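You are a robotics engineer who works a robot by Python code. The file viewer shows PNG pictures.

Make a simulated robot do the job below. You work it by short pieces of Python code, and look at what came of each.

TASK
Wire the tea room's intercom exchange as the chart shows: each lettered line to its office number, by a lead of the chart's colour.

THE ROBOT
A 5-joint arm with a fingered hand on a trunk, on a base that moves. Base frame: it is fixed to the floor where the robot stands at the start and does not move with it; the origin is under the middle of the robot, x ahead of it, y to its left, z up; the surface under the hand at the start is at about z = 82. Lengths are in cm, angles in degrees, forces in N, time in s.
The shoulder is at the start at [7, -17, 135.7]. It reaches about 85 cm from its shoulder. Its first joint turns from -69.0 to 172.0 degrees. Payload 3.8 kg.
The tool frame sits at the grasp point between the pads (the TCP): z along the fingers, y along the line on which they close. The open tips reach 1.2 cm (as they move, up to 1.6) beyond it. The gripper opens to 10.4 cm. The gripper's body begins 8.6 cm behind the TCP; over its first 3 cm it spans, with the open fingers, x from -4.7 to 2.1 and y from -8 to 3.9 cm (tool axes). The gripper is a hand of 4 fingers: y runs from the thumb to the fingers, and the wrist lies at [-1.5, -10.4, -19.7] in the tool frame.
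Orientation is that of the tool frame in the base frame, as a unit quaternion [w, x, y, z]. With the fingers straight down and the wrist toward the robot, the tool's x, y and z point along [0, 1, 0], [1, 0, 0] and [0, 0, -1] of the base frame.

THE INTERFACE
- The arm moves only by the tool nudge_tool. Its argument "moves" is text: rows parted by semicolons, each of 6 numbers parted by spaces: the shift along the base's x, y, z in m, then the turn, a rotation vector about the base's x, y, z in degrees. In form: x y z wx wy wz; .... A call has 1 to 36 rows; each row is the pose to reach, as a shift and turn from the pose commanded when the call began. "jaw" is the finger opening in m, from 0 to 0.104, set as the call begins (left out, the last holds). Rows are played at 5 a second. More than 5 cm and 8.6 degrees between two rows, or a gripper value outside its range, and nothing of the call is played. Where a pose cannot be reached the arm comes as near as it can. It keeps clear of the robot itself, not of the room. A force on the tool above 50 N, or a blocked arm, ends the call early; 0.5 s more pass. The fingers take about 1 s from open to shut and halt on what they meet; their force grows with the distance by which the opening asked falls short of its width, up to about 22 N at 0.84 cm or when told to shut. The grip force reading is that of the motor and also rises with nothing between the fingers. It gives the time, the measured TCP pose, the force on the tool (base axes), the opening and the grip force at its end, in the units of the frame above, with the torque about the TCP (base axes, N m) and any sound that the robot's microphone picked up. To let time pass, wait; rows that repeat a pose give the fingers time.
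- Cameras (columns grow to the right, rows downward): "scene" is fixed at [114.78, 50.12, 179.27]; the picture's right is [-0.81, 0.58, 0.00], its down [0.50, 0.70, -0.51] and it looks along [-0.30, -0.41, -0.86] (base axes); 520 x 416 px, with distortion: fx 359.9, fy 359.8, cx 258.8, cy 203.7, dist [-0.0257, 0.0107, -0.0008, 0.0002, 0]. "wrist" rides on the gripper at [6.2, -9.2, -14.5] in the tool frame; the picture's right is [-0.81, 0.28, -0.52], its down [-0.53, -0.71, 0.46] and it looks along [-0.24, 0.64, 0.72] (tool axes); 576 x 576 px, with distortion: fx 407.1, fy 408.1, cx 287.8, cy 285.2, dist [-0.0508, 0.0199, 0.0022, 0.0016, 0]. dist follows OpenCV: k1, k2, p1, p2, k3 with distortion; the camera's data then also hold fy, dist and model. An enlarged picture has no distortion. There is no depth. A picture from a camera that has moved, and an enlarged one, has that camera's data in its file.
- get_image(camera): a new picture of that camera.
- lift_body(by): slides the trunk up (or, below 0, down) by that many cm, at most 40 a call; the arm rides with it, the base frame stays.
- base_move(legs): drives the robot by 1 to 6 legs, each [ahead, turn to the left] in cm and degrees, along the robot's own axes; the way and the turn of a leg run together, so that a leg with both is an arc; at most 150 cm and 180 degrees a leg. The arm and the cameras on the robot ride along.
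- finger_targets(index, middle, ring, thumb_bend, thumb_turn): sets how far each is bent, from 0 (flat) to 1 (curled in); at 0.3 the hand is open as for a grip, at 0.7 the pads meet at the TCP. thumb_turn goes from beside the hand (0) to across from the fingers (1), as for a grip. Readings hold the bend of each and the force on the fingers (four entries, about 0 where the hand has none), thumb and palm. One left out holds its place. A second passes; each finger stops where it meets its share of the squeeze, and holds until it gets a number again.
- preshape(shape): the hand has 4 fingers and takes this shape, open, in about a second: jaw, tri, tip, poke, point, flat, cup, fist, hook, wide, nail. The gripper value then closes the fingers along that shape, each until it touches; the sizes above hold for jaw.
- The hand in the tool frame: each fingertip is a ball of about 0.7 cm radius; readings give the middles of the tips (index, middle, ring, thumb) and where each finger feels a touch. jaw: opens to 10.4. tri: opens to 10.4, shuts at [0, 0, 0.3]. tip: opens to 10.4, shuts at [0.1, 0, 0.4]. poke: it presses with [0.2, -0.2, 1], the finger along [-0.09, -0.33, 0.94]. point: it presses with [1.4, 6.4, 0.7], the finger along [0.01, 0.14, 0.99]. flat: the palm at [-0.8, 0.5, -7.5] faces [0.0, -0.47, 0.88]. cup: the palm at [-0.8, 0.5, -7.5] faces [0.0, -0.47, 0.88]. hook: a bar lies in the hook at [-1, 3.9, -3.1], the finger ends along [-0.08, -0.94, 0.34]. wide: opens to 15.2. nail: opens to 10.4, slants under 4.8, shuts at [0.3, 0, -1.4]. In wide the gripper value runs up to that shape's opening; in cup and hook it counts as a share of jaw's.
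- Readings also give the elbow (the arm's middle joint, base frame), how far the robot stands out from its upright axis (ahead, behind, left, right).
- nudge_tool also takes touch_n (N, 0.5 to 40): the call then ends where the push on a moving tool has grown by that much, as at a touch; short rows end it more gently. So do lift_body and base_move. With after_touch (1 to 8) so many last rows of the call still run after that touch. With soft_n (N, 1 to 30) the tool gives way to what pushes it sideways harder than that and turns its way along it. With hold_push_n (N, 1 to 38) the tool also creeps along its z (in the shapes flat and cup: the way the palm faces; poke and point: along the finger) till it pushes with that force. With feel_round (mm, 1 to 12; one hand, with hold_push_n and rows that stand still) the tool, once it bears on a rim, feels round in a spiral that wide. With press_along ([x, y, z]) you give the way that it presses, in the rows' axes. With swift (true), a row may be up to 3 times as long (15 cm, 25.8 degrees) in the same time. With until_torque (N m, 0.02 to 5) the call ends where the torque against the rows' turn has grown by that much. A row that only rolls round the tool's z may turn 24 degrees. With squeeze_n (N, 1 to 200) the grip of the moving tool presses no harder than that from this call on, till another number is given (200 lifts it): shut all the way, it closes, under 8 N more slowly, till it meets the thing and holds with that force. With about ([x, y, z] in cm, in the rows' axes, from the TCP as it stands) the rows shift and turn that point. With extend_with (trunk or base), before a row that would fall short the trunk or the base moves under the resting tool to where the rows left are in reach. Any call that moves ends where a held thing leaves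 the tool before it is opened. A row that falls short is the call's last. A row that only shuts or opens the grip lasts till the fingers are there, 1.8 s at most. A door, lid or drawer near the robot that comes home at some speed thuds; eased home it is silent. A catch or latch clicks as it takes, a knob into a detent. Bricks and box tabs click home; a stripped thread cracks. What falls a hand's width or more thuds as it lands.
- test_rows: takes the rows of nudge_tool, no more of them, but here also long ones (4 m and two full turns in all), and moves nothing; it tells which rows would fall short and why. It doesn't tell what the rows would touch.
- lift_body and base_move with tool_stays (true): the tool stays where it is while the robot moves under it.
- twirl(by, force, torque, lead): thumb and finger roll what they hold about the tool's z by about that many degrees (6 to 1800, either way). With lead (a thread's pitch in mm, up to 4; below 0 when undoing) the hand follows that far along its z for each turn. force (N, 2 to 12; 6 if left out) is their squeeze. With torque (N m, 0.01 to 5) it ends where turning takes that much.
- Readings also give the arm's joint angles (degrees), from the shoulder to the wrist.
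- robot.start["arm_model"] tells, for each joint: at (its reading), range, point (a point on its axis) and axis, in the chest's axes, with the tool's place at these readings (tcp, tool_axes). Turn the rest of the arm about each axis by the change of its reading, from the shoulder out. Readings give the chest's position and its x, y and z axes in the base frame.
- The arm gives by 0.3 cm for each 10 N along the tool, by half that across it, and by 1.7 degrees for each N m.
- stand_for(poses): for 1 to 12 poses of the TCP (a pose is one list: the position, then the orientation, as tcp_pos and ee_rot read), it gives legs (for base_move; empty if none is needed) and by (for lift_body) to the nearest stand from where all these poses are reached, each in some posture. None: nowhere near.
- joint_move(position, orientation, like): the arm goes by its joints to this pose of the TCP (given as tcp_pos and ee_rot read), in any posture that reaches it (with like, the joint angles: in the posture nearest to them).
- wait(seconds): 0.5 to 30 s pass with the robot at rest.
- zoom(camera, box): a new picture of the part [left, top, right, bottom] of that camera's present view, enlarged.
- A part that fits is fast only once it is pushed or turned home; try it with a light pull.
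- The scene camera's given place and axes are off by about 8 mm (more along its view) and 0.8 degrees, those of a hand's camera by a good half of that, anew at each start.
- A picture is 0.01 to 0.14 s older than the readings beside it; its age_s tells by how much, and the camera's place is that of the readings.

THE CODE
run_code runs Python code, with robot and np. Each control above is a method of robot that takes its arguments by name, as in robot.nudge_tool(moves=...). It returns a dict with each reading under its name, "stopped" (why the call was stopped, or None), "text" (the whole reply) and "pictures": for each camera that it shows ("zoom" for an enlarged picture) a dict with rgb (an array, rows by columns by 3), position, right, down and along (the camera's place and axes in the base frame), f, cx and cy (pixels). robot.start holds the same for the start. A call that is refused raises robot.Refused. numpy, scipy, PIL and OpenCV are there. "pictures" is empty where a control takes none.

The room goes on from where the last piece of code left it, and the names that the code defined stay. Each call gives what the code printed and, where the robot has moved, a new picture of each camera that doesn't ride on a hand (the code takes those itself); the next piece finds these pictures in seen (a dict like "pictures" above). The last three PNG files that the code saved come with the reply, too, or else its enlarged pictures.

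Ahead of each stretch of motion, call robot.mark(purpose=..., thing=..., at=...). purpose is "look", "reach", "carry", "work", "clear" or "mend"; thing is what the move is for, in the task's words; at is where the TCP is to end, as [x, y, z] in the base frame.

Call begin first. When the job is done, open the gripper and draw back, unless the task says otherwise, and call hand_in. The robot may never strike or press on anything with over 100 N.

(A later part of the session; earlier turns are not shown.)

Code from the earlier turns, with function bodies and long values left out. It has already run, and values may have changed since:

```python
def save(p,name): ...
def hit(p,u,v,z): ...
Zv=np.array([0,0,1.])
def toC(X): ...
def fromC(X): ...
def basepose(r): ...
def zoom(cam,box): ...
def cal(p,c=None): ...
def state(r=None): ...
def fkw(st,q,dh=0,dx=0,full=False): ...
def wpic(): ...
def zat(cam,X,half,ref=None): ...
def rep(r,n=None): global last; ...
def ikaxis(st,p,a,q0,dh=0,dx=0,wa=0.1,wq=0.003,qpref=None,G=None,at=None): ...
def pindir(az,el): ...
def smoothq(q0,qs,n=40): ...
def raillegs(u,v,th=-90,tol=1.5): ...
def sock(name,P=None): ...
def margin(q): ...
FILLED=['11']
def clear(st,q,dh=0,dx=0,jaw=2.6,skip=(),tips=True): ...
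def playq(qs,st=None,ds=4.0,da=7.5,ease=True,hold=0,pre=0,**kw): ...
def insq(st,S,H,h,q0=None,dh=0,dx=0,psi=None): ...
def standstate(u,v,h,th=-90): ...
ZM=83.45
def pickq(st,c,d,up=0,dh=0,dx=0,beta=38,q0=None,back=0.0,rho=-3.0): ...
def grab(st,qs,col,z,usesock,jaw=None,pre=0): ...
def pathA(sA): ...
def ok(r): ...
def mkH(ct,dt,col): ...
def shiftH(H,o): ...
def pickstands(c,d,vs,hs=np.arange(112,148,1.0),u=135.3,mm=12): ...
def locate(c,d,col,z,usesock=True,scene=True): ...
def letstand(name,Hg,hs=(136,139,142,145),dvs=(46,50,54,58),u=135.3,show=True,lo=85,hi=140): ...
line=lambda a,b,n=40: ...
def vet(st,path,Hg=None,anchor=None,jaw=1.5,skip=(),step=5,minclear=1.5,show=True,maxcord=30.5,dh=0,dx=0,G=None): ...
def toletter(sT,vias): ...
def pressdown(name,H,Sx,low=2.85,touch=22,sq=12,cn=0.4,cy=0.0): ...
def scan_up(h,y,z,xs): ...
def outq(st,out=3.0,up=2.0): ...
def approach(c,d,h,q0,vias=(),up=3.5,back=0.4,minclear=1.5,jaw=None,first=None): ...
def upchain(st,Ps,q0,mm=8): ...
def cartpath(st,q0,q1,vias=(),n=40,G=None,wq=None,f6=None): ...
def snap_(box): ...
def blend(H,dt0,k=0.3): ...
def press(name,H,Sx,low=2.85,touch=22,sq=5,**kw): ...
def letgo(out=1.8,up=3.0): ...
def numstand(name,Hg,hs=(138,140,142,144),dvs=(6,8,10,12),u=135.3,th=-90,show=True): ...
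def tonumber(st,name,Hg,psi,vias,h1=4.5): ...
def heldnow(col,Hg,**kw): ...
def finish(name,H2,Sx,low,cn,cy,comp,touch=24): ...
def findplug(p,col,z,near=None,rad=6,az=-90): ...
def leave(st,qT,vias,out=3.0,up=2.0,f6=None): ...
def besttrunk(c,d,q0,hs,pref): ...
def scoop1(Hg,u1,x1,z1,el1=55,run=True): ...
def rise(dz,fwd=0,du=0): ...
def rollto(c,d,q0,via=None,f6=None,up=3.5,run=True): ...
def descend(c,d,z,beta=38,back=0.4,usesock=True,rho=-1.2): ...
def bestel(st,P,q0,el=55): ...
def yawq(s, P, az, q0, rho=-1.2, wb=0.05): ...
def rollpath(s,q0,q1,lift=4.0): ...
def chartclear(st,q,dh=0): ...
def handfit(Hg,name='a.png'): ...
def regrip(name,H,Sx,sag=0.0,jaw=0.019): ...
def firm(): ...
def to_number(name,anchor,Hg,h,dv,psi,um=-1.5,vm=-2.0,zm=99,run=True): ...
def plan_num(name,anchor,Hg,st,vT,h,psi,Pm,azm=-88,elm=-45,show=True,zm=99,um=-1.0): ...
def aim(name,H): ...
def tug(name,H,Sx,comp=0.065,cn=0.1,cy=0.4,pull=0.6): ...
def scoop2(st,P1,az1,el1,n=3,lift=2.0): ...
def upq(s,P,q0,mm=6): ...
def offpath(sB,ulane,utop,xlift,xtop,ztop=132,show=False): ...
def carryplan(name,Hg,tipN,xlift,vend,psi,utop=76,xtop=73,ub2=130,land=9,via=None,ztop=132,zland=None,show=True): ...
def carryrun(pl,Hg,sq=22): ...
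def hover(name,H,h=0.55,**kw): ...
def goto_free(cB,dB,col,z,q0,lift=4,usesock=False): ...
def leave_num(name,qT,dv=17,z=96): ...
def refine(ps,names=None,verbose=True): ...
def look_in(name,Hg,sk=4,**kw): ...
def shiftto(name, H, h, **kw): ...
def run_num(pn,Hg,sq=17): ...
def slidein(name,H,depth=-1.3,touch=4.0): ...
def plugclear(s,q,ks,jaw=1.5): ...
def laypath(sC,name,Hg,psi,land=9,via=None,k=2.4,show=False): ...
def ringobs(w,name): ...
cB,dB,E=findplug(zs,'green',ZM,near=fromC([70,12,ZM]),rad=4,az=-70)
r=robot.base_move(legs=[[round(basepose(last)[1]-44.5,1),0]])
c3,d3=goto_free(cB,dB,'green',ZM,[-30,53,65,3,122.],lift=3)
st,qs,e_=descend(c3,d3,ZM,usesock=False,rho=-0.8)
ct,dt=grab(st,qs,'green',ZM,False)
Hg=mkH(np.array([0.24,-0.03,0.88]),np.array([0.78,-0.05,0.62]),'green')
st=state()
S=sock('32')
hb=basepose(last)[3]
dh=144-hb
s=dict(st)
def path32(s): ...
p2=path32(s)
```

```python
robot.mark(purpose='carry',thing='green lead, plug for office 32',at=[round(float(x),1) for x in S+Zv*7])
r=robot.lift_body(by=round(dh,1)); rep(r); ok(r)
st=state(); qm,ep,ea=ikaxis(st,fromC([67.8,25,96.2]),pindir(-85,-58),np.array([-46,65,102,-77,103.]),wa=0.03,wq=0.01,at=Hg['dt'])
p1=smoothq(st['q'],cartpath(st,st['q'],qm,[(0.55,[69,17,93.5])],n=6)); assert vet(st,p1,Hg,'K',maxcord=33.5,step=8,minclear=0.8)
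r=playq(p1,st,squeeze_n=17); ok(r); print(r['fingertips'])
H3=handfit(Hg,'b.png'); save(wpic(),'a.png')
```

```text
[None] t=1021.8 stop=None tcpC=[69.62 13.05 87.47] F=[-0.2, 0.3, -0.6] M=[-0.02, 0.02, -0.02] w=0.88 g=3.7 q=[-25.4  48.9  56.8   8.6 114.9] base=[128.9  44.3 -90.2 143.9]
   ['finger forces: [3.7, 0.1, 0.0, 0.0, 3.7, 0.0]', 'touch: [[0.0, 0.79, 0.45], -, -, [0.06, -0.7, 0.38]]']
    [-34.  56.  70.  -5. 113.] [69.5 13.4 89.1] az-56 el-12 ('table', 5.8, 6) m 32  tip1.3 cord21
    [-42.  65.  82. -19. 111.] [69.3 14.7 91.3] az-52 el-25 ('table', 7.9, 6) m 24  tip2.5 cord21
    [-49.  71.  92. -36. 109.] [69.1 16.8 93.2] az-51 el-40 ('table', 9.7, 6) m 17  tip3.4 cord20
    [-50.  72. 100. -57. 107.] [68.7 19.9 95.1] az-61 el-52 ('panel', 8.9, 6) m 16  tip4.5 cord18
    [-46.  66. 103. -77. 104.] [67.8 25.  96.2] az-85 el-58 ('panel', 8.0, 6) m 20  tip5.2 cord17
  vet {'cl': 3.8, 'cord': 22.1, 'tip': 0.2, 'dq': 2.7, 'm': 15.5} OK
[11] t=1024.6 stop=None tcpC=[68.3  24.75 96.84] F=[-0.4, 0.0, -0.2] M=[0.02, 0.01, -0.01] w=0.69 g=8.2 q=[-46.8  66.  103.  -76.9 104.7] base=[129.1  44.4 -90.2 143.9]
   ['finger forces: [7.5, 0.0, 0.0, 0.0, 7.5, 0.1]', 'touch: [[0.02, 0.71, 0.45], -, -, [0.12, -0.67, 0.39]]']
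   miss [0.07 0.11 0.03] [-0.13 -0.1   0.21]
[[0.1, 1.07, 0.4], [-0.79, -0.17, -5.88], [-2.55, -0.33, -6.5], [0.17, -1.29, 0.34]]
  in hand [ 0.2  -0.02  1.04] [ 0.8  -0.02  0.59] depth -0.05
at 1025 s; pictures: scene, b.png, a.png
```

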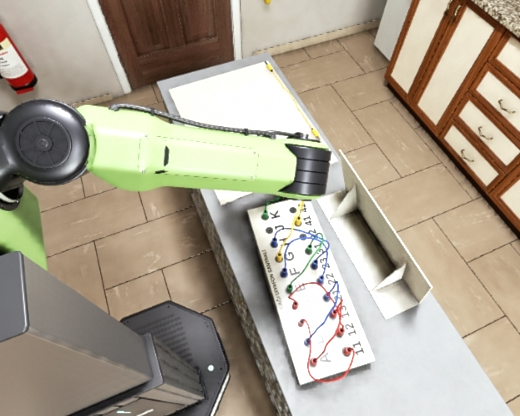

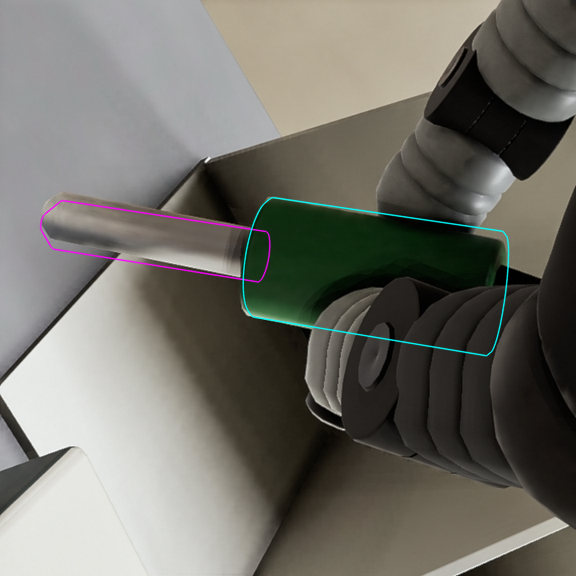

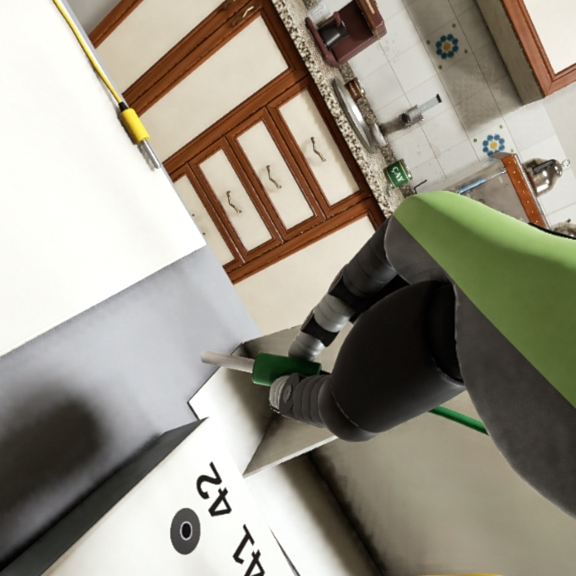

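```python
Hg=mkH(np.array([0.2,-0.04,0.98]),np.array([0.8,-0.02,0.6]),'green'); st=state(); S=sock('32')
qa,ep,ea=insq(st,S,Hg,2.0,psi=11); print('hover',qa.round(),round(ea,1), insq(st,S,Hg,-1.3,q0=qa)[0].round())
qh,ep,ea=ikaxis(st,S+Zv*3.8+fromC([-1.0,-0.3,0]),-Zv,qa,wa=0.01,wq=0.01,G=Hg['Gt'],at=Hg['dt'])
p2=smoothq(st['q'],cartpath(st,st['q'],qh,[(0.35,[67.6,31,96.4]),(0.72,[68.2,36.8,96.0])],n=8)+[qa],40); assert vet(st,p2,Hg,'K',maxcord=33.5,step=5,minclear=0.8)
r=playq(p2,st,ds=2.2); ok(r); print(r['fingertips'])
H,H2=look_in('32',Hg)
```

```text
hover [-39.  50.  96. -99.  73.] 0.0 [-29.  44.  82. -99.  72.]
    [-47.  65. 103. -80. 100.] [67.7 27.6 96.4] az-90 el-62 ('41', 7.2, 6) m 19  tip5.2 cord17
    [-47.  63. 103. -84.  95.] [67.6 30.  96.4] az-94 el-68 ('41', 5.6, 6) m 19  tip5.0 cord17
    [-47.  61. 102. -87.  91.] [67.6 32.4 96.4] az-99 el-73 ('41', 4.6, 6) m 19  tip4.8 cord18
    [-46.  59. 100. -91.  87.] [67.8 34.7 96.2] az-108 el-78 ('41', 4.2, 6) m 20  tip4.5 cord18
    [-44.  57.  99. -94.  83.] [68.1 36.5 96. ] az-120 el-81 ('41', 4.3, 6) m 21  tip4.3 cord19
    [-42.  55.  97. -97.  79.] [68.7 37.7 95.9] az-138 el-85 ('41', 4.6, 6) m 18  tip4.1 cord19
    [ -40.   53.   97. -100.   74.] [70.1 38.6 95.9] az163 el-87 ('41', 5.1, 6) m 15  tip4.1 cord18
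    [-39.  50.  96. -99.  73.] [71.6 39.2 93.8] az134 el-90 ('41', 3.2, 1) m 16  tip2.0 cord17
  vet {'cl': 3.2, 'cord': 18.9, 'tip': 2.0, 'dq': 1.1, 'm': 13.8} OK
[9] t=1027.0 stop=None tcpC=[71.85 38.43 94.03] F=[0.0, -0.3, 0.4] M=[-0.01, -0.03, -0.07] w=0.89 g=7.7 q=[-38.8  49.5  95.7 -99.3  73. ] base=[129.1  44.4 -90.2 143.9]
   ['finger forces: [7.6, 0.0, 0.0, 0.0, 7.5, 0.0]', 'touch: [[-0.07, 0.69, 0.51], -, -, [0.09, -0.69, 0.36]]']
   miss [-0.03 -0.08 -0.08] [ 0.24 -0.05 -0.14]
[[0.09, 1.22, 0.45], [-0.79, -0.17, -5.88], [-2.55, -0.33, -6.5], [0.14, -1.21, 0.3]]
  sockets ['32'] rings ['42'] noise [ 0.05  0.05  0.03  0.18 -0.06  0.09] max res 0.022
  scores [88, 88, 88, 88, 88, 42, 39, 30, 30, 29]
  fit: edges [array([28, 16, 15,  5])] cost 2.0 dims 
  in hand [ 0.23 -0.1   0.86] [ 0.8  -0.03  0.6 ] angle 36.9
  tip - socket [ 0.24 -0.13  2.02] [ 0.01  0.01 -1.  ]
    -0.35 89 14 [ 0.23 -0.11  2.01] [ 0.01  0.01 -1.  ] [ 0.23 -0.08  0.89]
    0 88 48 [ 0.17 -0.05  1.97] [ 0.01  0.01 -1.  ] [ 0.21 -0.04  0.97]
    0.35 87 48 [ 0.16 -0.05  1.97] [ 0.01  0.01 -1.  ] [ 0.2  -0.04  0.98]
  tip - socket [ 0.16 -0.05  1.97] [ 0.01  0.01 -1.  ] [ 0.2  -0.04  0.98] [ 0.8  -0.03  0.6 ]
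at 1027 s; pictures: scene, a.png, b.png, c.png
```

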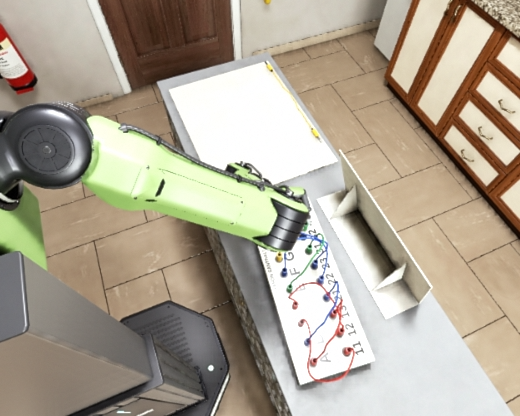

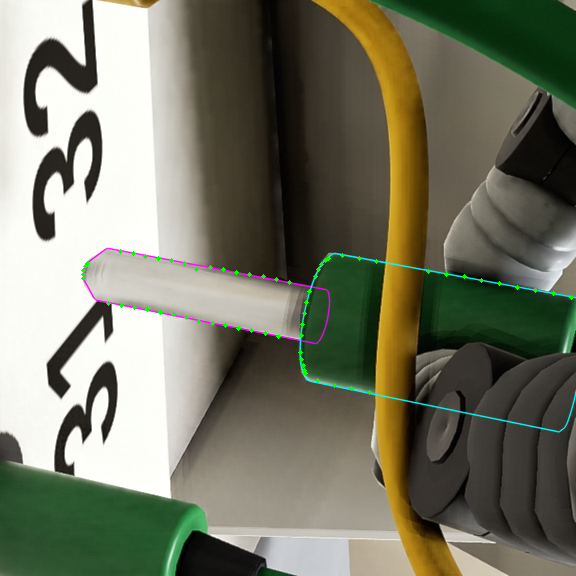

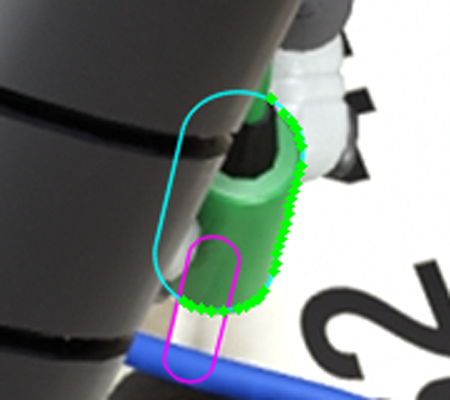

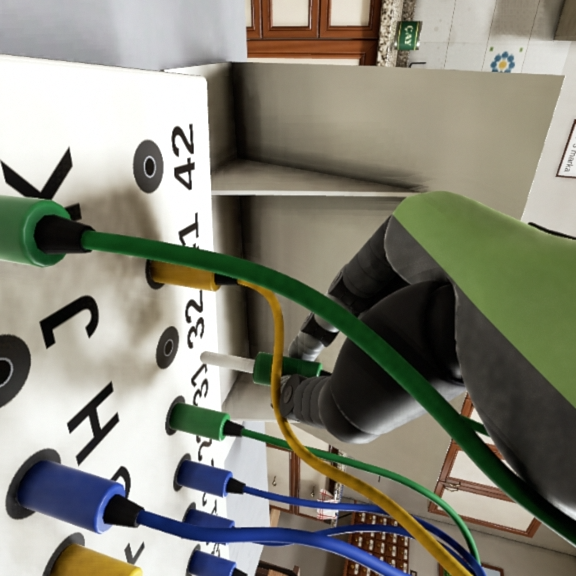

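```python
robot.mark(purpose='work',thing='green plug into office 32',at=[round(float(x),1) for x in sock('32')+Zv*3])
H,H2=hover('32',H2,h=0.5); aim('32',H2)
```

```text
path [ -36.   48.   93. -100.   73.] [ -34.   47.   90. -100.   73.] err 0.0 margin 15
[3] t=1028.2 stop=None tcpC=[71.77 38.55 92.6 ] F=[0.6, 0.5, 0.1] M=[-0.04, -0.02, -0.01] w=0.9 g=8.2 q=[-34.2  47.   89.7 -99.4  72.7] base=[129.1  44.4 -90.2 143.9]
   ['finger forces: [7.3, 0.0, 0.0, 0.0, 7.2, 0.0]', 'touch: [[0.0, 0.79, 0.48], -, -, [0.16, -0.69, 0.45]]']
   miss [-0.06  0.04 -0.01] [-0.26  0.06 -0.06]
  sockets [] rings ['J', '32', '42'] noise [-0.01 -0.03 -0.05  0.01  0.    0.09] max res 0.015
  scores [89, 89, 89, 76, 73, 36, 31, 29, 27, 23]
  fit: edges [array([28, 16, 15,  5])] cost 1.6 dims 
  in hand [ 0.22 -0.1   0.88] [ 0.8  -0.03  0.6 ] angle 36.9
  tip - socket [ 0.1  -0.05  0.47] [ 0.01 -0.   -1.  ]
    -0.35 77 40 [ 0.41 -0.41  0.47] [ 0.07 -0.08 -0.99] [ 0.25 -0.1   0.87]
    0 90 62 [ 0.07 -0.01  0.44] [ 0.01 -0.01 -1.  ] [ 0.19 -0.04  0.95]
    0.35 91 38 [-0.22  0.34  0.43] [-0.04  0.05 -1.  ] [0.16 0.01 1.04]
  tip - socket [ 0.07 -0.01  0.44] [ 0.01 -0.01 -1.  ] [ 0.19 -0.04  0.95] [ 0.8  -0.04  0.59]
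at 1028 s; pictures: scene, a.png, b.png, c.png
```

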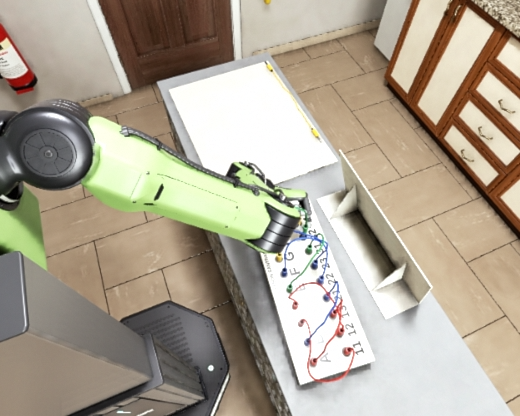

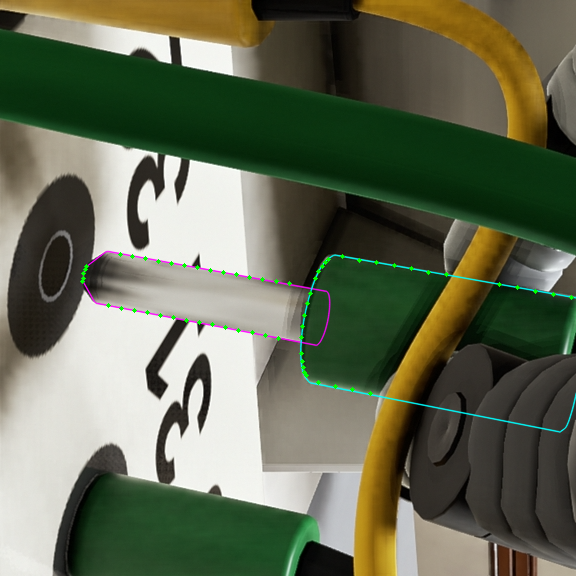

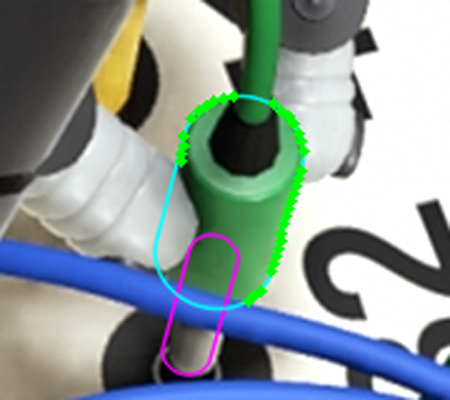

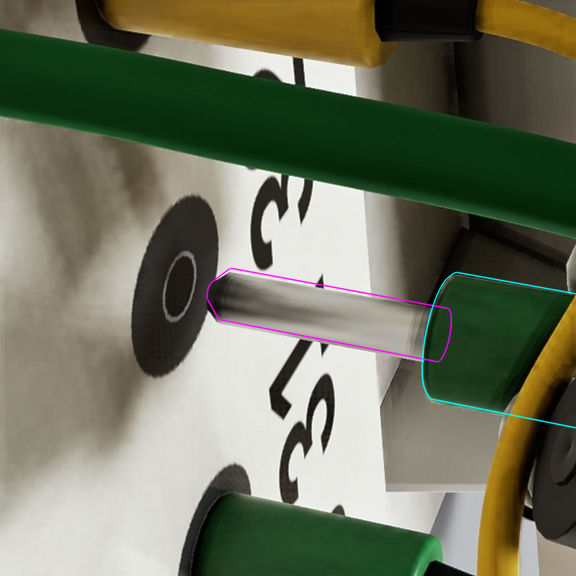

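```python
Sx=slidein('32',H2); save(zat('scene',sock('32')+Zv*3,22),'b.png'); save(wpic(),'c.png')
```

```text
path [ -32.   46.   88. -101.   73.] [ -27.   44.   80. -101.   72.] err 0.0 margin 14
[9] t=1031.1 stop=stopped in row 9: the force on the tool changed by as much as was asked; the commanded pose now lies on the row's line, as far along as the tool got tcpC=[71.71 38.41 90.96] F=[-0.6, 0.7, 3.3] M=[0.05, 0.05, 0.0] w=0.69 g=15.0 q=[ -26.9   43.9   80.5 -100.7   72.3] base=[129.1  44.4 -90.2 143.9]
   ['finger forces: [14.0, 0.0, 0.1, 0.0, 13.8, 0.0]', 'touch: [[0.08, 0.81, 0.45], -, -, [-0.07, -0.61, 0.38]]', "stopped in row 9: the force on the tool changed by as much as was asked; the commanded pose now lies on the row's line, as far along as the tool got"]
[[0.21, 1.22, 0.42], [-0.79, -0.17, -5.88], [-2.55, -0.33, -6.5], [0.18, -1.12, 0.35]]
  sockets [] rings ['J', '42'] noise [ 0.07  0.   -0.09  0.01  0.04 -0.02] max res 0.005
  gap 1.82 pinch - socket [-0.04 -0.51  3.69]
at 1031 s; pictures: scene, a.png, b.png, c.png
```

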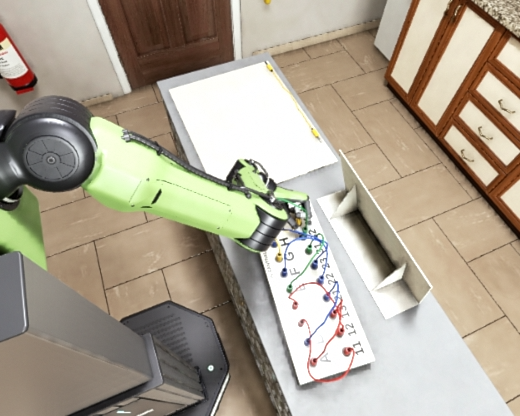

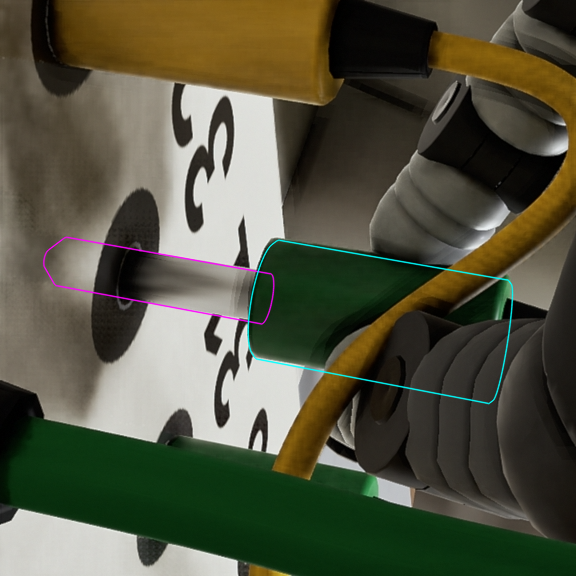

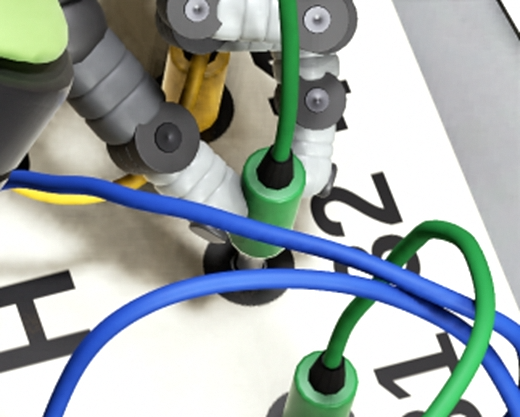

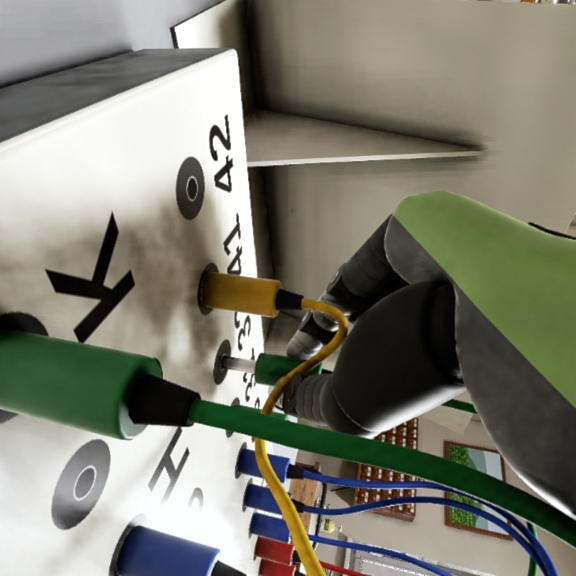

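```python
Sx=regrip('32',H2,Sx,sag=-0.1); save(zat('scene',sock('32')+Zv*3,22),'b.png')
```

```text
path [ -32.   46.   86. -100.   73.] [ -35.   47.   90. -100.   74.] err 0.0 margin 15
[5] t=1032.8 stop=None tcpC=[71.7  39.   92.94] F=[-0.3, 0.3, 0.3] M=[0.03, -0.02, -0.01] w=1.7 g=0.1 q=[ -34.6   47.    89.7 -100.2   73.6] base=[129.1  44.4 -90.2 143.9]
   ['finger forces: [0.0, 0.0, 0.1, 0.1, 0.1, 0.0]']
   miss [-0.11  0.01  0.01] [ 0.01 -0.05 -0.19]
  sockets [] rings ['42'] noise [ 0.08  0.16  0.01  0.01 -0.01  0.01] max res 0.003
  gap 1.86 pinch - socket [-0.05  0.11  5.54]
at 1033 s; pictures: scene, a.png, b.png
```

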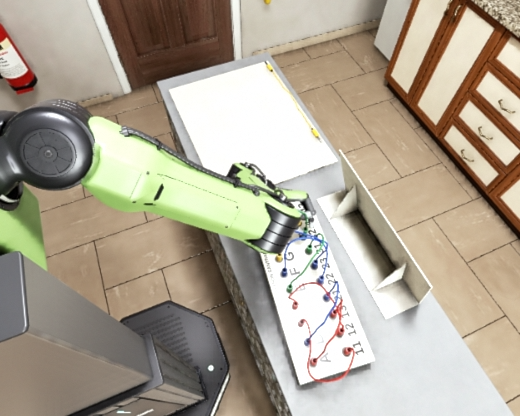

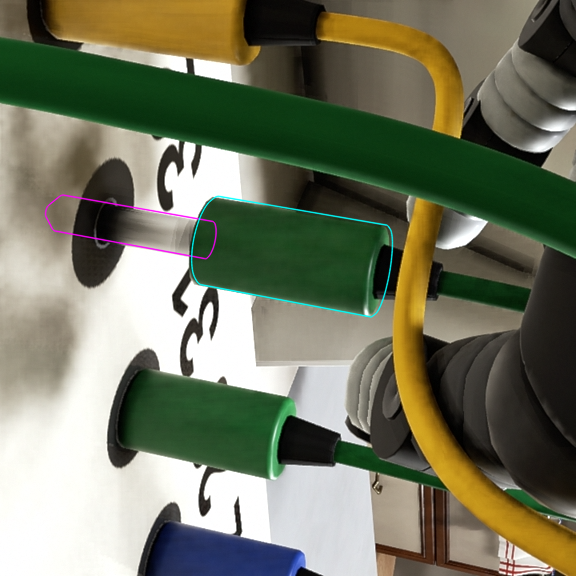

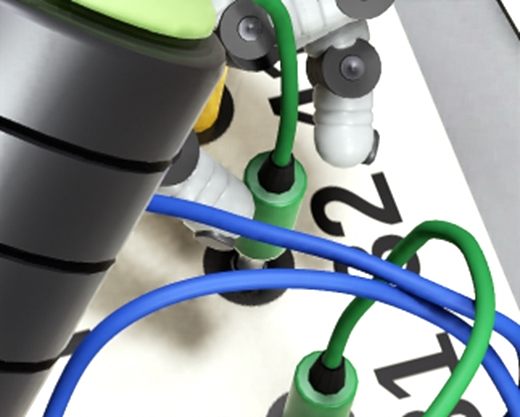

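```python
Sx=press('32',H2,Sx,low=2.7,touch=24,cn=0.1,cy=0.1); save(wpic(),'b.png')
```

```text
path [ -34.   47.   90. -100.   74.] [ -34.   47.   90. -100.   74.] err 0.0 margin 15
[6] t=1034.7 stop=None tcpC=[71.74 38.95 92.95] F=[-0.2, -1.2, 0.8] M=[-0.04, 0.0, -0.02] w=0.0 g=5.2 q=[ -34.2   47.    89.7 -100.6   73.4] base=[129.1  44.4 -90.2 143.9]
   ['mean force: [-0.64, -0.14, 0.71]', 'finger forces: [7.0, 0.1, 0.0, 0.0, 5.8, 0.1]', 'touch: [[0.21, 0.17, 0.52], -, -, [0.08, -0.44, 0.39]]']
   miss [-0.08 -0.03  0.14] [ 0.16  0.11 -0.04]
[[0.06, 0.67, 0.54], [-0.91, -0.39, -5.37], [-2.57, -0.69, -6.23], [-0.01, -1.02, 0.35]]
[12] t=1037.4 stop=None tcpC=[71.77 38.78 90.56] F=[-2.6, 1.6, 16.4] M=[0.07, 0.15, 0.0] w=0.0 g=5.2 q=[ -25.2   43.2   77.4 -100.9   72.7] base=[129.4  44.4 -90.2 143.8]
   ['finger forces: [16.0, 0.1, 0.0, 0.0, 5.6, 0.1]', 'touch: [[0.24, 0.63, 0.58], -, -, [-0.3, -0.23, 0.26]]', 'heard: snap']
   miss [-0.14 -0.1   0.64] [ 0.45  0.72 -0.31]
[[0.1, 0.87, 0.58], [-0.9, -0.33, -5.62], [-2.41, -0.48, -6.44], [-0.25, -0.85, 0.29]]
  sockets [] rings ['J', '42'] noise [ 0.05  0.02 -0.01  0.    0.    0.  ] max res 0.001
  gap 0.14 pinch - socket [ 0.01 -0.11  3.33]
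  force back,y -1.5 2.7 offset back,y 0.11 0.0
at 1037 s; pictures: scene, a.png, b.png
```

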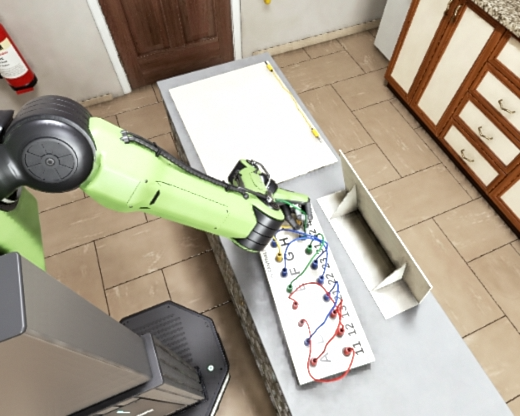

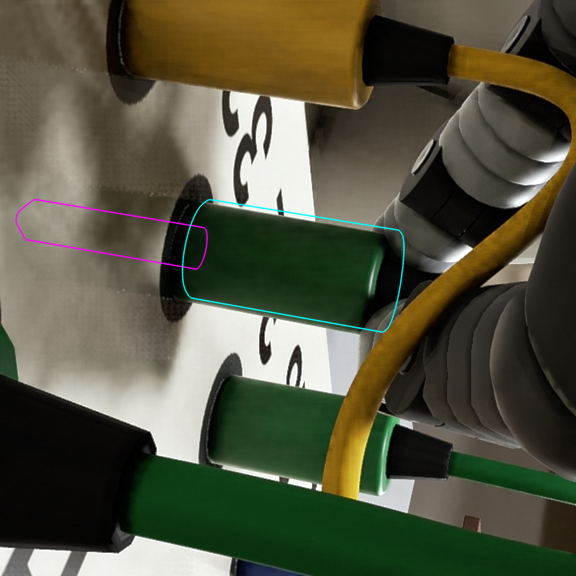

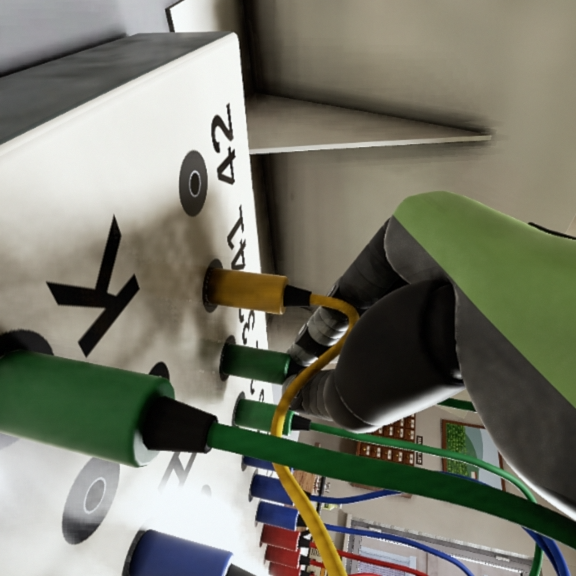

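```python
Sx=tug('32',H2,Sx,comp=0.045,cn=0.1,cy=0.1)
zs=zoom('scene',[235,48,305,104]); save(zs,'a.png')
cF,dF,E=findplug(zs,'yellow',ZM,near=fromC([49.9,-34.3,ZM]),rad=4,az=-90)
pickstands(cF,dF,[-14,-12,-10,-8,-6,-4,-2,0,2],u=129.1)
zs2=zoom('scene',[275,105,345,161]); cN,dN,E=findplug(zs2,'yellow',ZM,near=fromC([50,3,ZM]),rad=6,az=90)
```

```text
[6] t=1039.1 stop=None tcpC=[71.49 39.23 91.54] F=[-0.5, 2.0, -0.3] M=[0.04, 0.0, 0.0] w=0.0 g=3.6 q=[ -30.6   45.    84.3 -100.2   73. ] base=[129.1  44.4 -90.2 143.9]
   ['mean force: [-2.09, 0.98, 0.03]', 'finger forces: [3.6, 0.0, 0.0, 0.0, 2.4, 0.1]', 'touch: [[0.44, 0.07, 0.32], -, -, [0.51, -0.36, 0.34]]']
   miss [-0.1   0.25 -0.69] [-0.49 -0.73  0.05]
  sockets ['J'] rings ['42'] noise [ 0.09  0.07 -0.08  0.03 -0.09  0.06] max res 0.01
  gap -0.22 pinch - socket [-0.13  0.18  4.3 ]
  found [ 49.78 -33.91  83.45] az -87.1 [79, 76, 48, 20, 13]
   v-14 h130 (130-130) m25 q[-34.  64.  33.  19. 147.]
   v-12 h129 (129-130) m22 q[-36.  66.  38.  16. 150.]
   v-10 h128 (128-128) m20 q[-36.  68.  41.  13. 152.]
   v-8 h127 (127-127) m19 q[-36.  70.  43.  10. 153.]
   v-6 h125 (125-125) m13 q[-40.  74.  48.   7. 159.]
  found [49.04  3.79 83.45] az 90.7 [79, 60, 49, 37, 28]
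at 1039 s; pictures: scene, b.png, a.png
```

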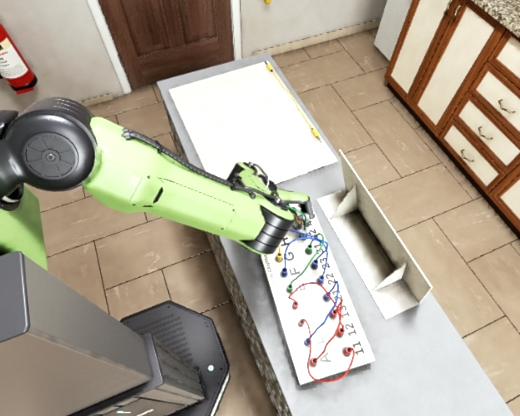

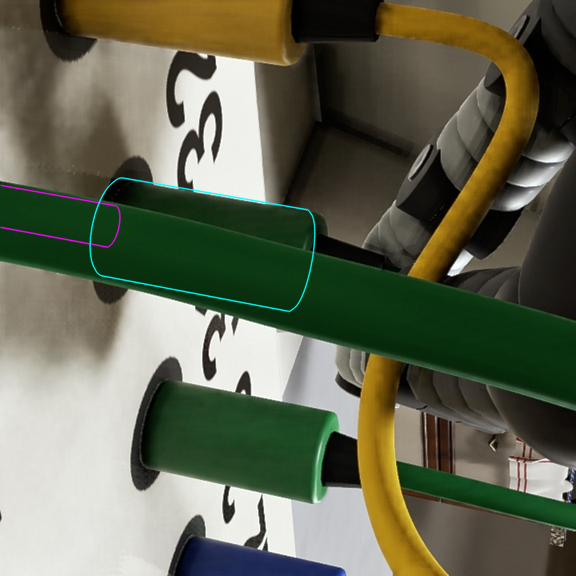

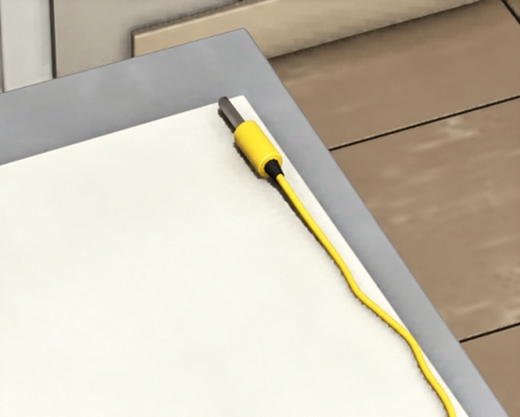

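```python
FILLED.append('32')
sc=dict(seen['scene']); sc['cam']='scene'; pc=cal(sc)
for px in ((100,113),(20,135),(270,50),(330,33),(150,100)): print('floor',px,toC(hit(pc,*px,0)).round(0))
for v in (-14,-11,-8,-5,-2,1):
    row=[]
    for h in (124,127,130,133,136,139):
        s=standstate(129.1,v,h,-90.2); q,ep,er=pickq(s,cF,dF,-0.2,q0=np.array([-25,60,35,10,140.]),back=0.4,rho=-0.5)
        row.append(f'h{h}:e{np.linalg.norm(er):.1f}/p{np.abs(ep).max():.1f}/m{margin(q):.0f}/q3={q[2]:.0f}')
    print(v,' '.join(row))
print({k:last[k] for k in last if 'stand' in k or 'out' in k})
```

```text
floor (100, 113) [ 131. -133.    0.]
floor (20, 135) [ 183. -133.    0.]
floor (270, 50) [  -4. -150.    0.]
floor (330, 33) [ -57. -151.    0.]
floor (150, 100) [  96. -131.    0.]
-14 h124:e12.1/p0.0/m24/q3=26 h127:e7.2/p0.0/m26/q3=29 h130:e1.9/p0.0/m27/q3=29 h133:e3.2/p0.0/m23/q3=25 h136:e9.4/p0.0/m14/q3=16 h139:e20.7/p0.0/m9/q3=11
-11 h124:e10.5/p0.0/m21/q3=32 h127:e4.8/p0.0/m22/q3=36 h130:e0.5/p0.0/m28/q3=36 h133:e4.9/p0.0/m27/q3=29 h136:e10.3/p0.0/m16/q3=18 h139:e23.0/p0.0/m9/q3=11
-8 h124:e7.3/p0.0/m17/q3=40 h127:e0.9/p0.0/m20/q3=43 h130:e3.4/p0.0/m30/q3=39 h133:e6.9/p0.0/m29/q3=31 h136:e11.8/p0.0/m15/q3=17 h139:e29.0/p0.1/m9/q3=11
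-5 h124:e1.9/p0.0/m13/q3=48 h127:e3.2/p0.0/m24/q3=46 h130:e6.3/p0.0/m34/q3=40 h133:e9.0/p0.0/m29/q3=31 h136:e14.1/p0.0/m12/q3=14 h139:e33.1/p0.6/m9/q3=11
-2 h124:e3.9/p0.0/m18/q3=52 h127:e6.9/p0.0/m30/q3=47 h130:e9.0/p0.0/m38/q3=40 h133:e11.1/p0.0/m26/q3=28 h136:e19.1/p0.0/m9/q3=11 h139:e35.4/p1.2/m9/q3=11
1 h124:e8.5/p0.0/m28/q3=52 h127:e10.2/p0.0/m38/q3=46 h130:e11.5/p0.0/m36/q3=38 h133:e13.2/p0.0/m21/q3=23 h136:e27.0/p0.5/m9/q3=11 h139:e37.9/p1.9/m9/q3=11
{"joints allow a turn about the tool's z of": [0.0, 0.0], 'stands out': [27.2, 27.2, 30.9, 60.9]}
at 1039 s; pictures: none, as the robot has not moved
```

```python
st=state(); Sc=toC(sock('32'))
qT,ep,ea=ikaxis(st,fromC([66,17,98]),pindir(-88,-18),np.array([-38,68,90,-45,140.]),wa=0.03,wq=0.01); print(qT.round(),ea,clear(st,qT),chartclear(st,qT))
q1=outq(st,2.2,2.2)
path=smoothq(st['q'],[q1]+cartpath(st,q1,qT,[(0.17,[69.8,33,95.2]),(0.45,[68.5,26,96.5])],n=10,f6=lambda a:a**1.6),50)
g=vet(st,path,jaw=2.6,skip=('32',),step=3,minclear=0.8); print([float(chartclear(st,q)[0]) for q in path[::6]])
```

```text
[-52.  77.  99. -60. 149.] 6.54133638218074 ('chart', 7.2, 16) (np.float64(7.2), np.int64(16))
    [ -30.   47.   89. -105.   72.] [71.8 37.8 93.4] az150 el-86 ('41', 2.6, 0) m 10 
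    [ -30.   49.   91. -104.   76.] [70.9 35.7 94.3] az-152 el-83 ('41', 2.5, 6) m 11 
    [ -31.   51.   93. -103.   83.] [70.1 33.8 95. ] az-136 el-76 ('41', 2.7, 6) m 12 
    [ -32.   52.   95. -101.   88.] [69.5 31.9 95.5] az-127 el-71 ('41', 3.6, 6) m 14 
    [-33.  54.  97. -99.  94.] [69.2 30.  95.8] az-121 el-65 ('41', 4.9, 6) m 16 
    [-34.  55.  99. -96.  99.] [68.9 28.2 96.1] az-117 el-59 ('41', 6.5, 6) m 19 
    [-35.  57. 100. -93. 104.] [68.6 26.6 96.4] az-114 el-54 ('panel', 7.9, 6) m 22 
    [-37.  59. 101. -90. 110.] [68.3 25.2 96.6] az-111 el-49 ('panel', 8.2, 6) m 25 
    [-38.  60. 102. -87. 115.] [68.  23.9 96.9] az-108 el-45 ('chart', 8.5, 3) m 28 
    [-40.  62. 102. -84. 120.] [67.7 22.7 97.1] az-106 el-40 ('chart', 8.5, 3) m 26 
    [-41.  64. 102. -80. 125.] [67.4 21.6 97.3] az-104 el-37 ('chart', 8.5, 13) m 25 
    [-43.  66. 102. -77. 129.] [67.2 20.6 97.4] az-102 el-33 ('chart', 8.3, 15) m 23 
    [-45.  68. 102. -73. 134.] [66.9 19.6 97.6] az-100 el-30 ('chart', 8.1, 15) m 21 
    [-47.  70. 101. -70. 138.] [66.6 18.8 97.7] az-98 el-27 ('chart', 7.9, 15) m 19 
    [-49.  73. 100. -66. 143.] [66.4 18.  97.9] az-96 el-25 ('chart', 7.7, 16) m 17 
    [-51.  75. 100. -62. 147.] [66.2 17.4 98. ] az-94 el-24 ('chart', 7.4, 16) m 15 
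  vet {'cl': 2.2, 'cord': 0.0, 'tip': 99.0, 'dq': 2.4, 'm': 10.5} OK
[12.4, 10.5, 9.2, 8.6, 8.5, 8.6, 8.2, 7.9, 7.3]
at 1039 s; pictures: none, as the robot has not moved
```

```python
assert g
robot.mark(purpose='clear',thing='plug in office 32',at=[round(float(x),1) for x in fkw(st,path[20])[0]])
r=playq(path[:21],st,pre=2,jaw=0.024,squeeze_n=8,touch_n=9,ease=False,ds=1.5); assert not r['stopped']
rest=path[21:]
save(zat('scene',fromC([75,36,95]),50),'a.png'); save(wpic(),'b.png')
```

```text
[12] t=1046.6 stop=None tcpC=[68.98 25.97 97.19] F=[-0.1, -0.1, 0.1] M=[-0.01, -0.01, -0.02] w=2.53 g=0.0 q=[-35.4  57.1 100.5 -93.5 104.8] base=[129.1  44.4 -90.2 144. ]
   ['finger forces: [0.0, 0.1, 0.0, 0.0, 0.1, 0.0]']
   miss [ 0.01 -0.18  0.19] [-0.11  0.17 -0.02]
at 1047 s; pictures: scene, a.png, b.png
```

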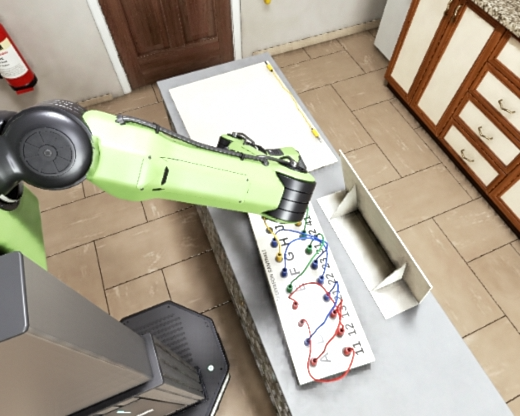

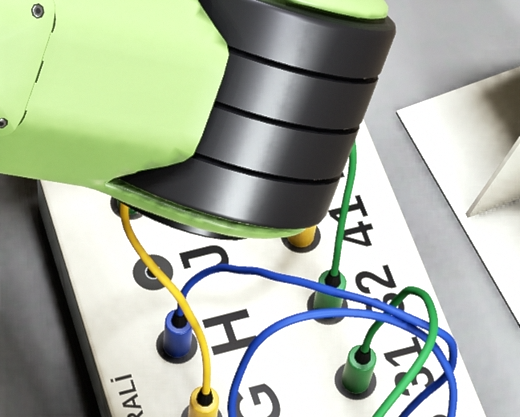

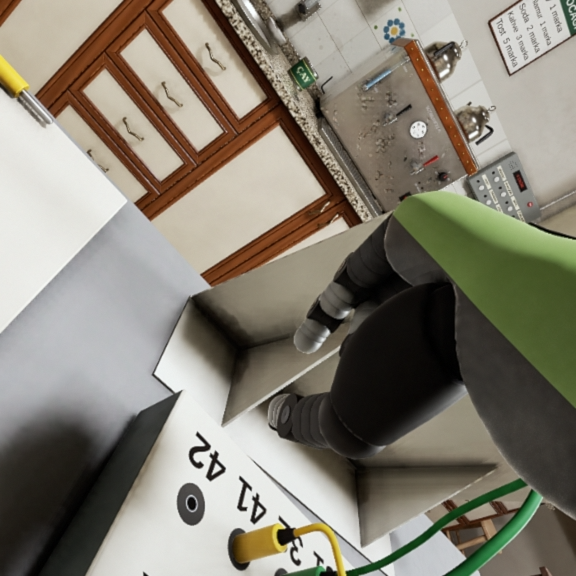

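```python
robot.mark(purpose='reach',thing='yellow lead for line J',at=[round(float(x),1) for x in cF])
r=playq(rest,state()); assert not r['stopped']
legs=raillegs(129.2,-11); print(legs); r=robot.base_move(legs=legs); rep(r); assert not r['stopped']
save(zat('scene',fromC([75,36,95]),50),'c.png')
h,q=besttrunk(cF,dF,[-30,62,36,15,146],np.arange(126,134,0.5),130)
st=state(); s=dict(st); s['c']=st['c']+Zv*(h-st['c'][2])
qq,ep,er=pickq(s,cF,dF,3.5,q0=q,back=0.4,rho=-1.0); print(qq.round(),er.round(1)); vet(st,line(st['q'],qq),jaw=2.6,step=8)
```

```text
[6] t=1048.2 stop=None tcpC=[66.26 16.76 98.73] F=[0.3, 0.3, -0.2] M=[-0.02, 0.02, 0.03] w=2.53 g=0.1 q=[-51.   75.8  98.8 -60.2 147.6] base=[129.1  44.3 -90.2 144. ]
   ['finger forces: [0.1, 0.0, 0.0, 0.0, 0.0, 0.1]']
   miss [-0.03 -0.26 -0.19] [ 0.1  -0.04  0.09]
[[55.3, 0]]
[None] t=1051.6 stop=None tcpC=[ 66.21 -39.73  98.84] F=[0.5, 0.4, 0.1] M=[0.0, 0.02, 0.05] w=2.53 g=0.0 q=[-51.   75.7  98.8 -60.3 147.5] base=[128.9 -11.9 -90.  143.8]
   ['finger forces: [0.1, 0.0, 0.1, 0.1, 0.0, 0.0]']
  trunk 130.5 [-31.  63.  34.  16. 145.] [-0.2 -0.3  0. ] 27
[-37.  68.  34.  25. 150.] [ 2.7  5.6 -0.1]
    [-48.  74.  86. -43. 148.] [ 61.2 -40.4  96.8] az-90 el-19 ('table', 13.2, 6) m 18 
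    [-45.  73.  73. -26. 148.] [ 57.  -40.1  96.6] az-88 el-14 ('table', 13.1, 6) m 21 
    [-42.  71.  60.  -9. 149.] [ 53.6 -38.7  97.2] az-85 el-10 ('table', 13.9, 6) m 23 
    [-40.  69.  47.   8. 149.] [ 51.1 -36.5  98.5] az-83 el-5 ('table', 15.3, 0) m 23 
    [-37.  68.  34.  25. 150.] [ 49.8 -33.5 100.3] az-81 el0 ('table', 17.0, 0) m 22 
  vet {'cl': 13.0, 'cord': 0.0, 'tip': 99.0, 'dq': 2.1, 'm': 15.4} OK
at 1052 s; pictures: scene, c.png
```

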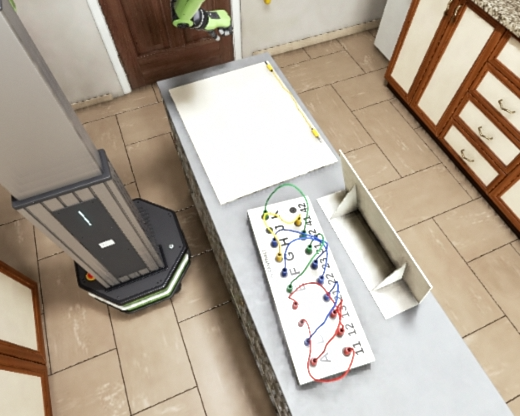

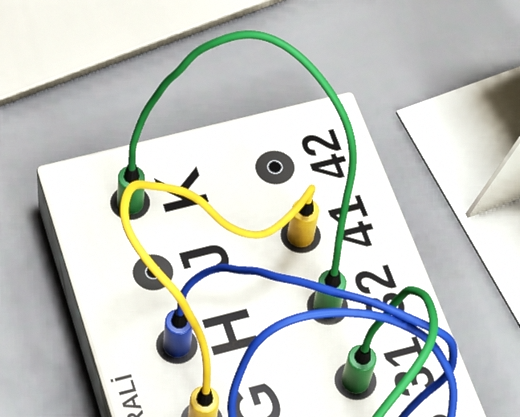

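```python
approach(cF,dF,h,q)
c3,d3=locate(cF,dF,'yellow',ZM,usesock=False); save(wpic(),'b.png')
st,qs,e=descend(c3,d3,ZM,usesock=False,rho=-0.3)
```

```text
pre-pick [-37.  68.  34.  25. 150.] [ 2.6  5.1 -0.1]
  vet {'cl': 13.0, 'cord': 0.0, 'tip': 99.0, 'dq': 2.1, 'm': 15.3} OK
[7] t=1053.5 stop=None tcpC=[ 49.87 -33.4  101.05] F=[0.1, -0.3, 0.6] M=[0.0, -0.02, 0.04] w=2.53 g=0.0 q=[-37.3  68.2  34.4  24.4 150.4] base=[129. -12. -90. 144.]
   ['finger forces: [0.1, 0.1, 0.0, 0.0, 0.1, 0.0]']
   miss [ 0.11 -0.21 -0.02] [0.19 0.04 0.02]
[None] t=1055.3 stop=None tcpC=[ 49.71 -33.51  87.67] F=[0.8, 0.2, 0.0] M=[0.02, -0.02, -0.02] w=2.53 g=0.1 q=[-37.2  68.2  34.5  24.3 150.4] base=[128.8 -11.9 -90.  130.6]
   ['finger forces: [0.0, 0.0, 0.1, 0.0, 0.0, 0.1]']
  scores [74, 74, 74, 74, 74, 74, 73, 30, 26]
  fit: edges [array([28, 11, 11,  5])] cost 0.9 dims 
  moved by [-0.1   0.03  0.  ] 0.3 now [ 49.68 -33.88  83.45] -86.8
  from 3.4 side 0.16 [-29.  62.  33.  17. 143.] roll -0.3 yaw -0.1 pitch 0.0 ('table', 0.9, 13) margin 29
at 1055 s; pictures: scene, a.png, b.png
```

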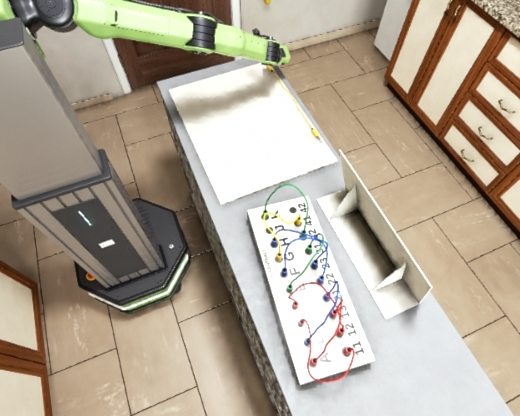

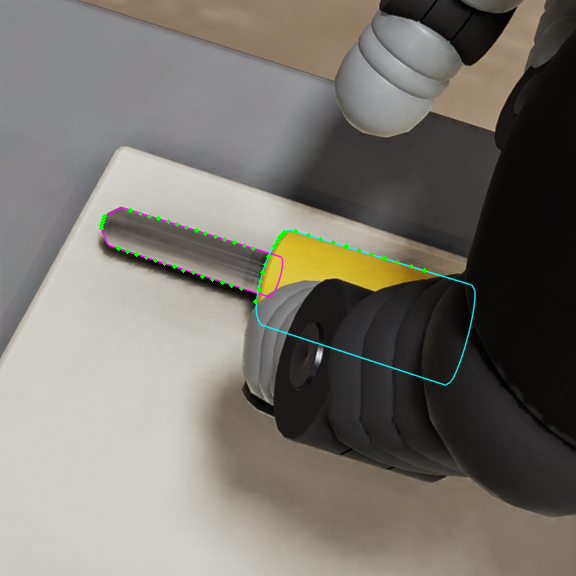

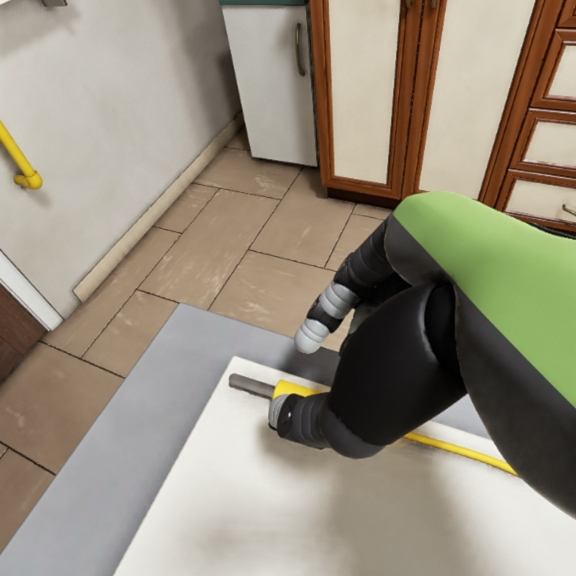

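```python
w=wpic(); zw=zat('wrist',cF+dF*1.2,80,w); pw=cal(zw)
for px in ((124,149),(300,206),(440,251)):
    X=hit(pw,*px,ZM-0.75); print(toC(X).round(2),'side',round(float((X-c3)@np.cross(Zv,d3)),2),'along',round(float((X-c3)@d3),2))
print(last['fingertips'])
```

```text
[ 48.32 -39.03  82.7 ] side -1.65 along 5.06
[ 48.22 -35.74  82.7 ] side -1.56 along 1.77
[ 48.14 -33.32  82.7 ] side -1.51 along -0.65
[[0.0, 1.97, 0.36], [-0.85, -0.38, -4.75], [-2.5, -0.7, -5.47], [-0.03, -2.05, 0.25]]
at 1055 s; pictures: 1647_zoom.png
```

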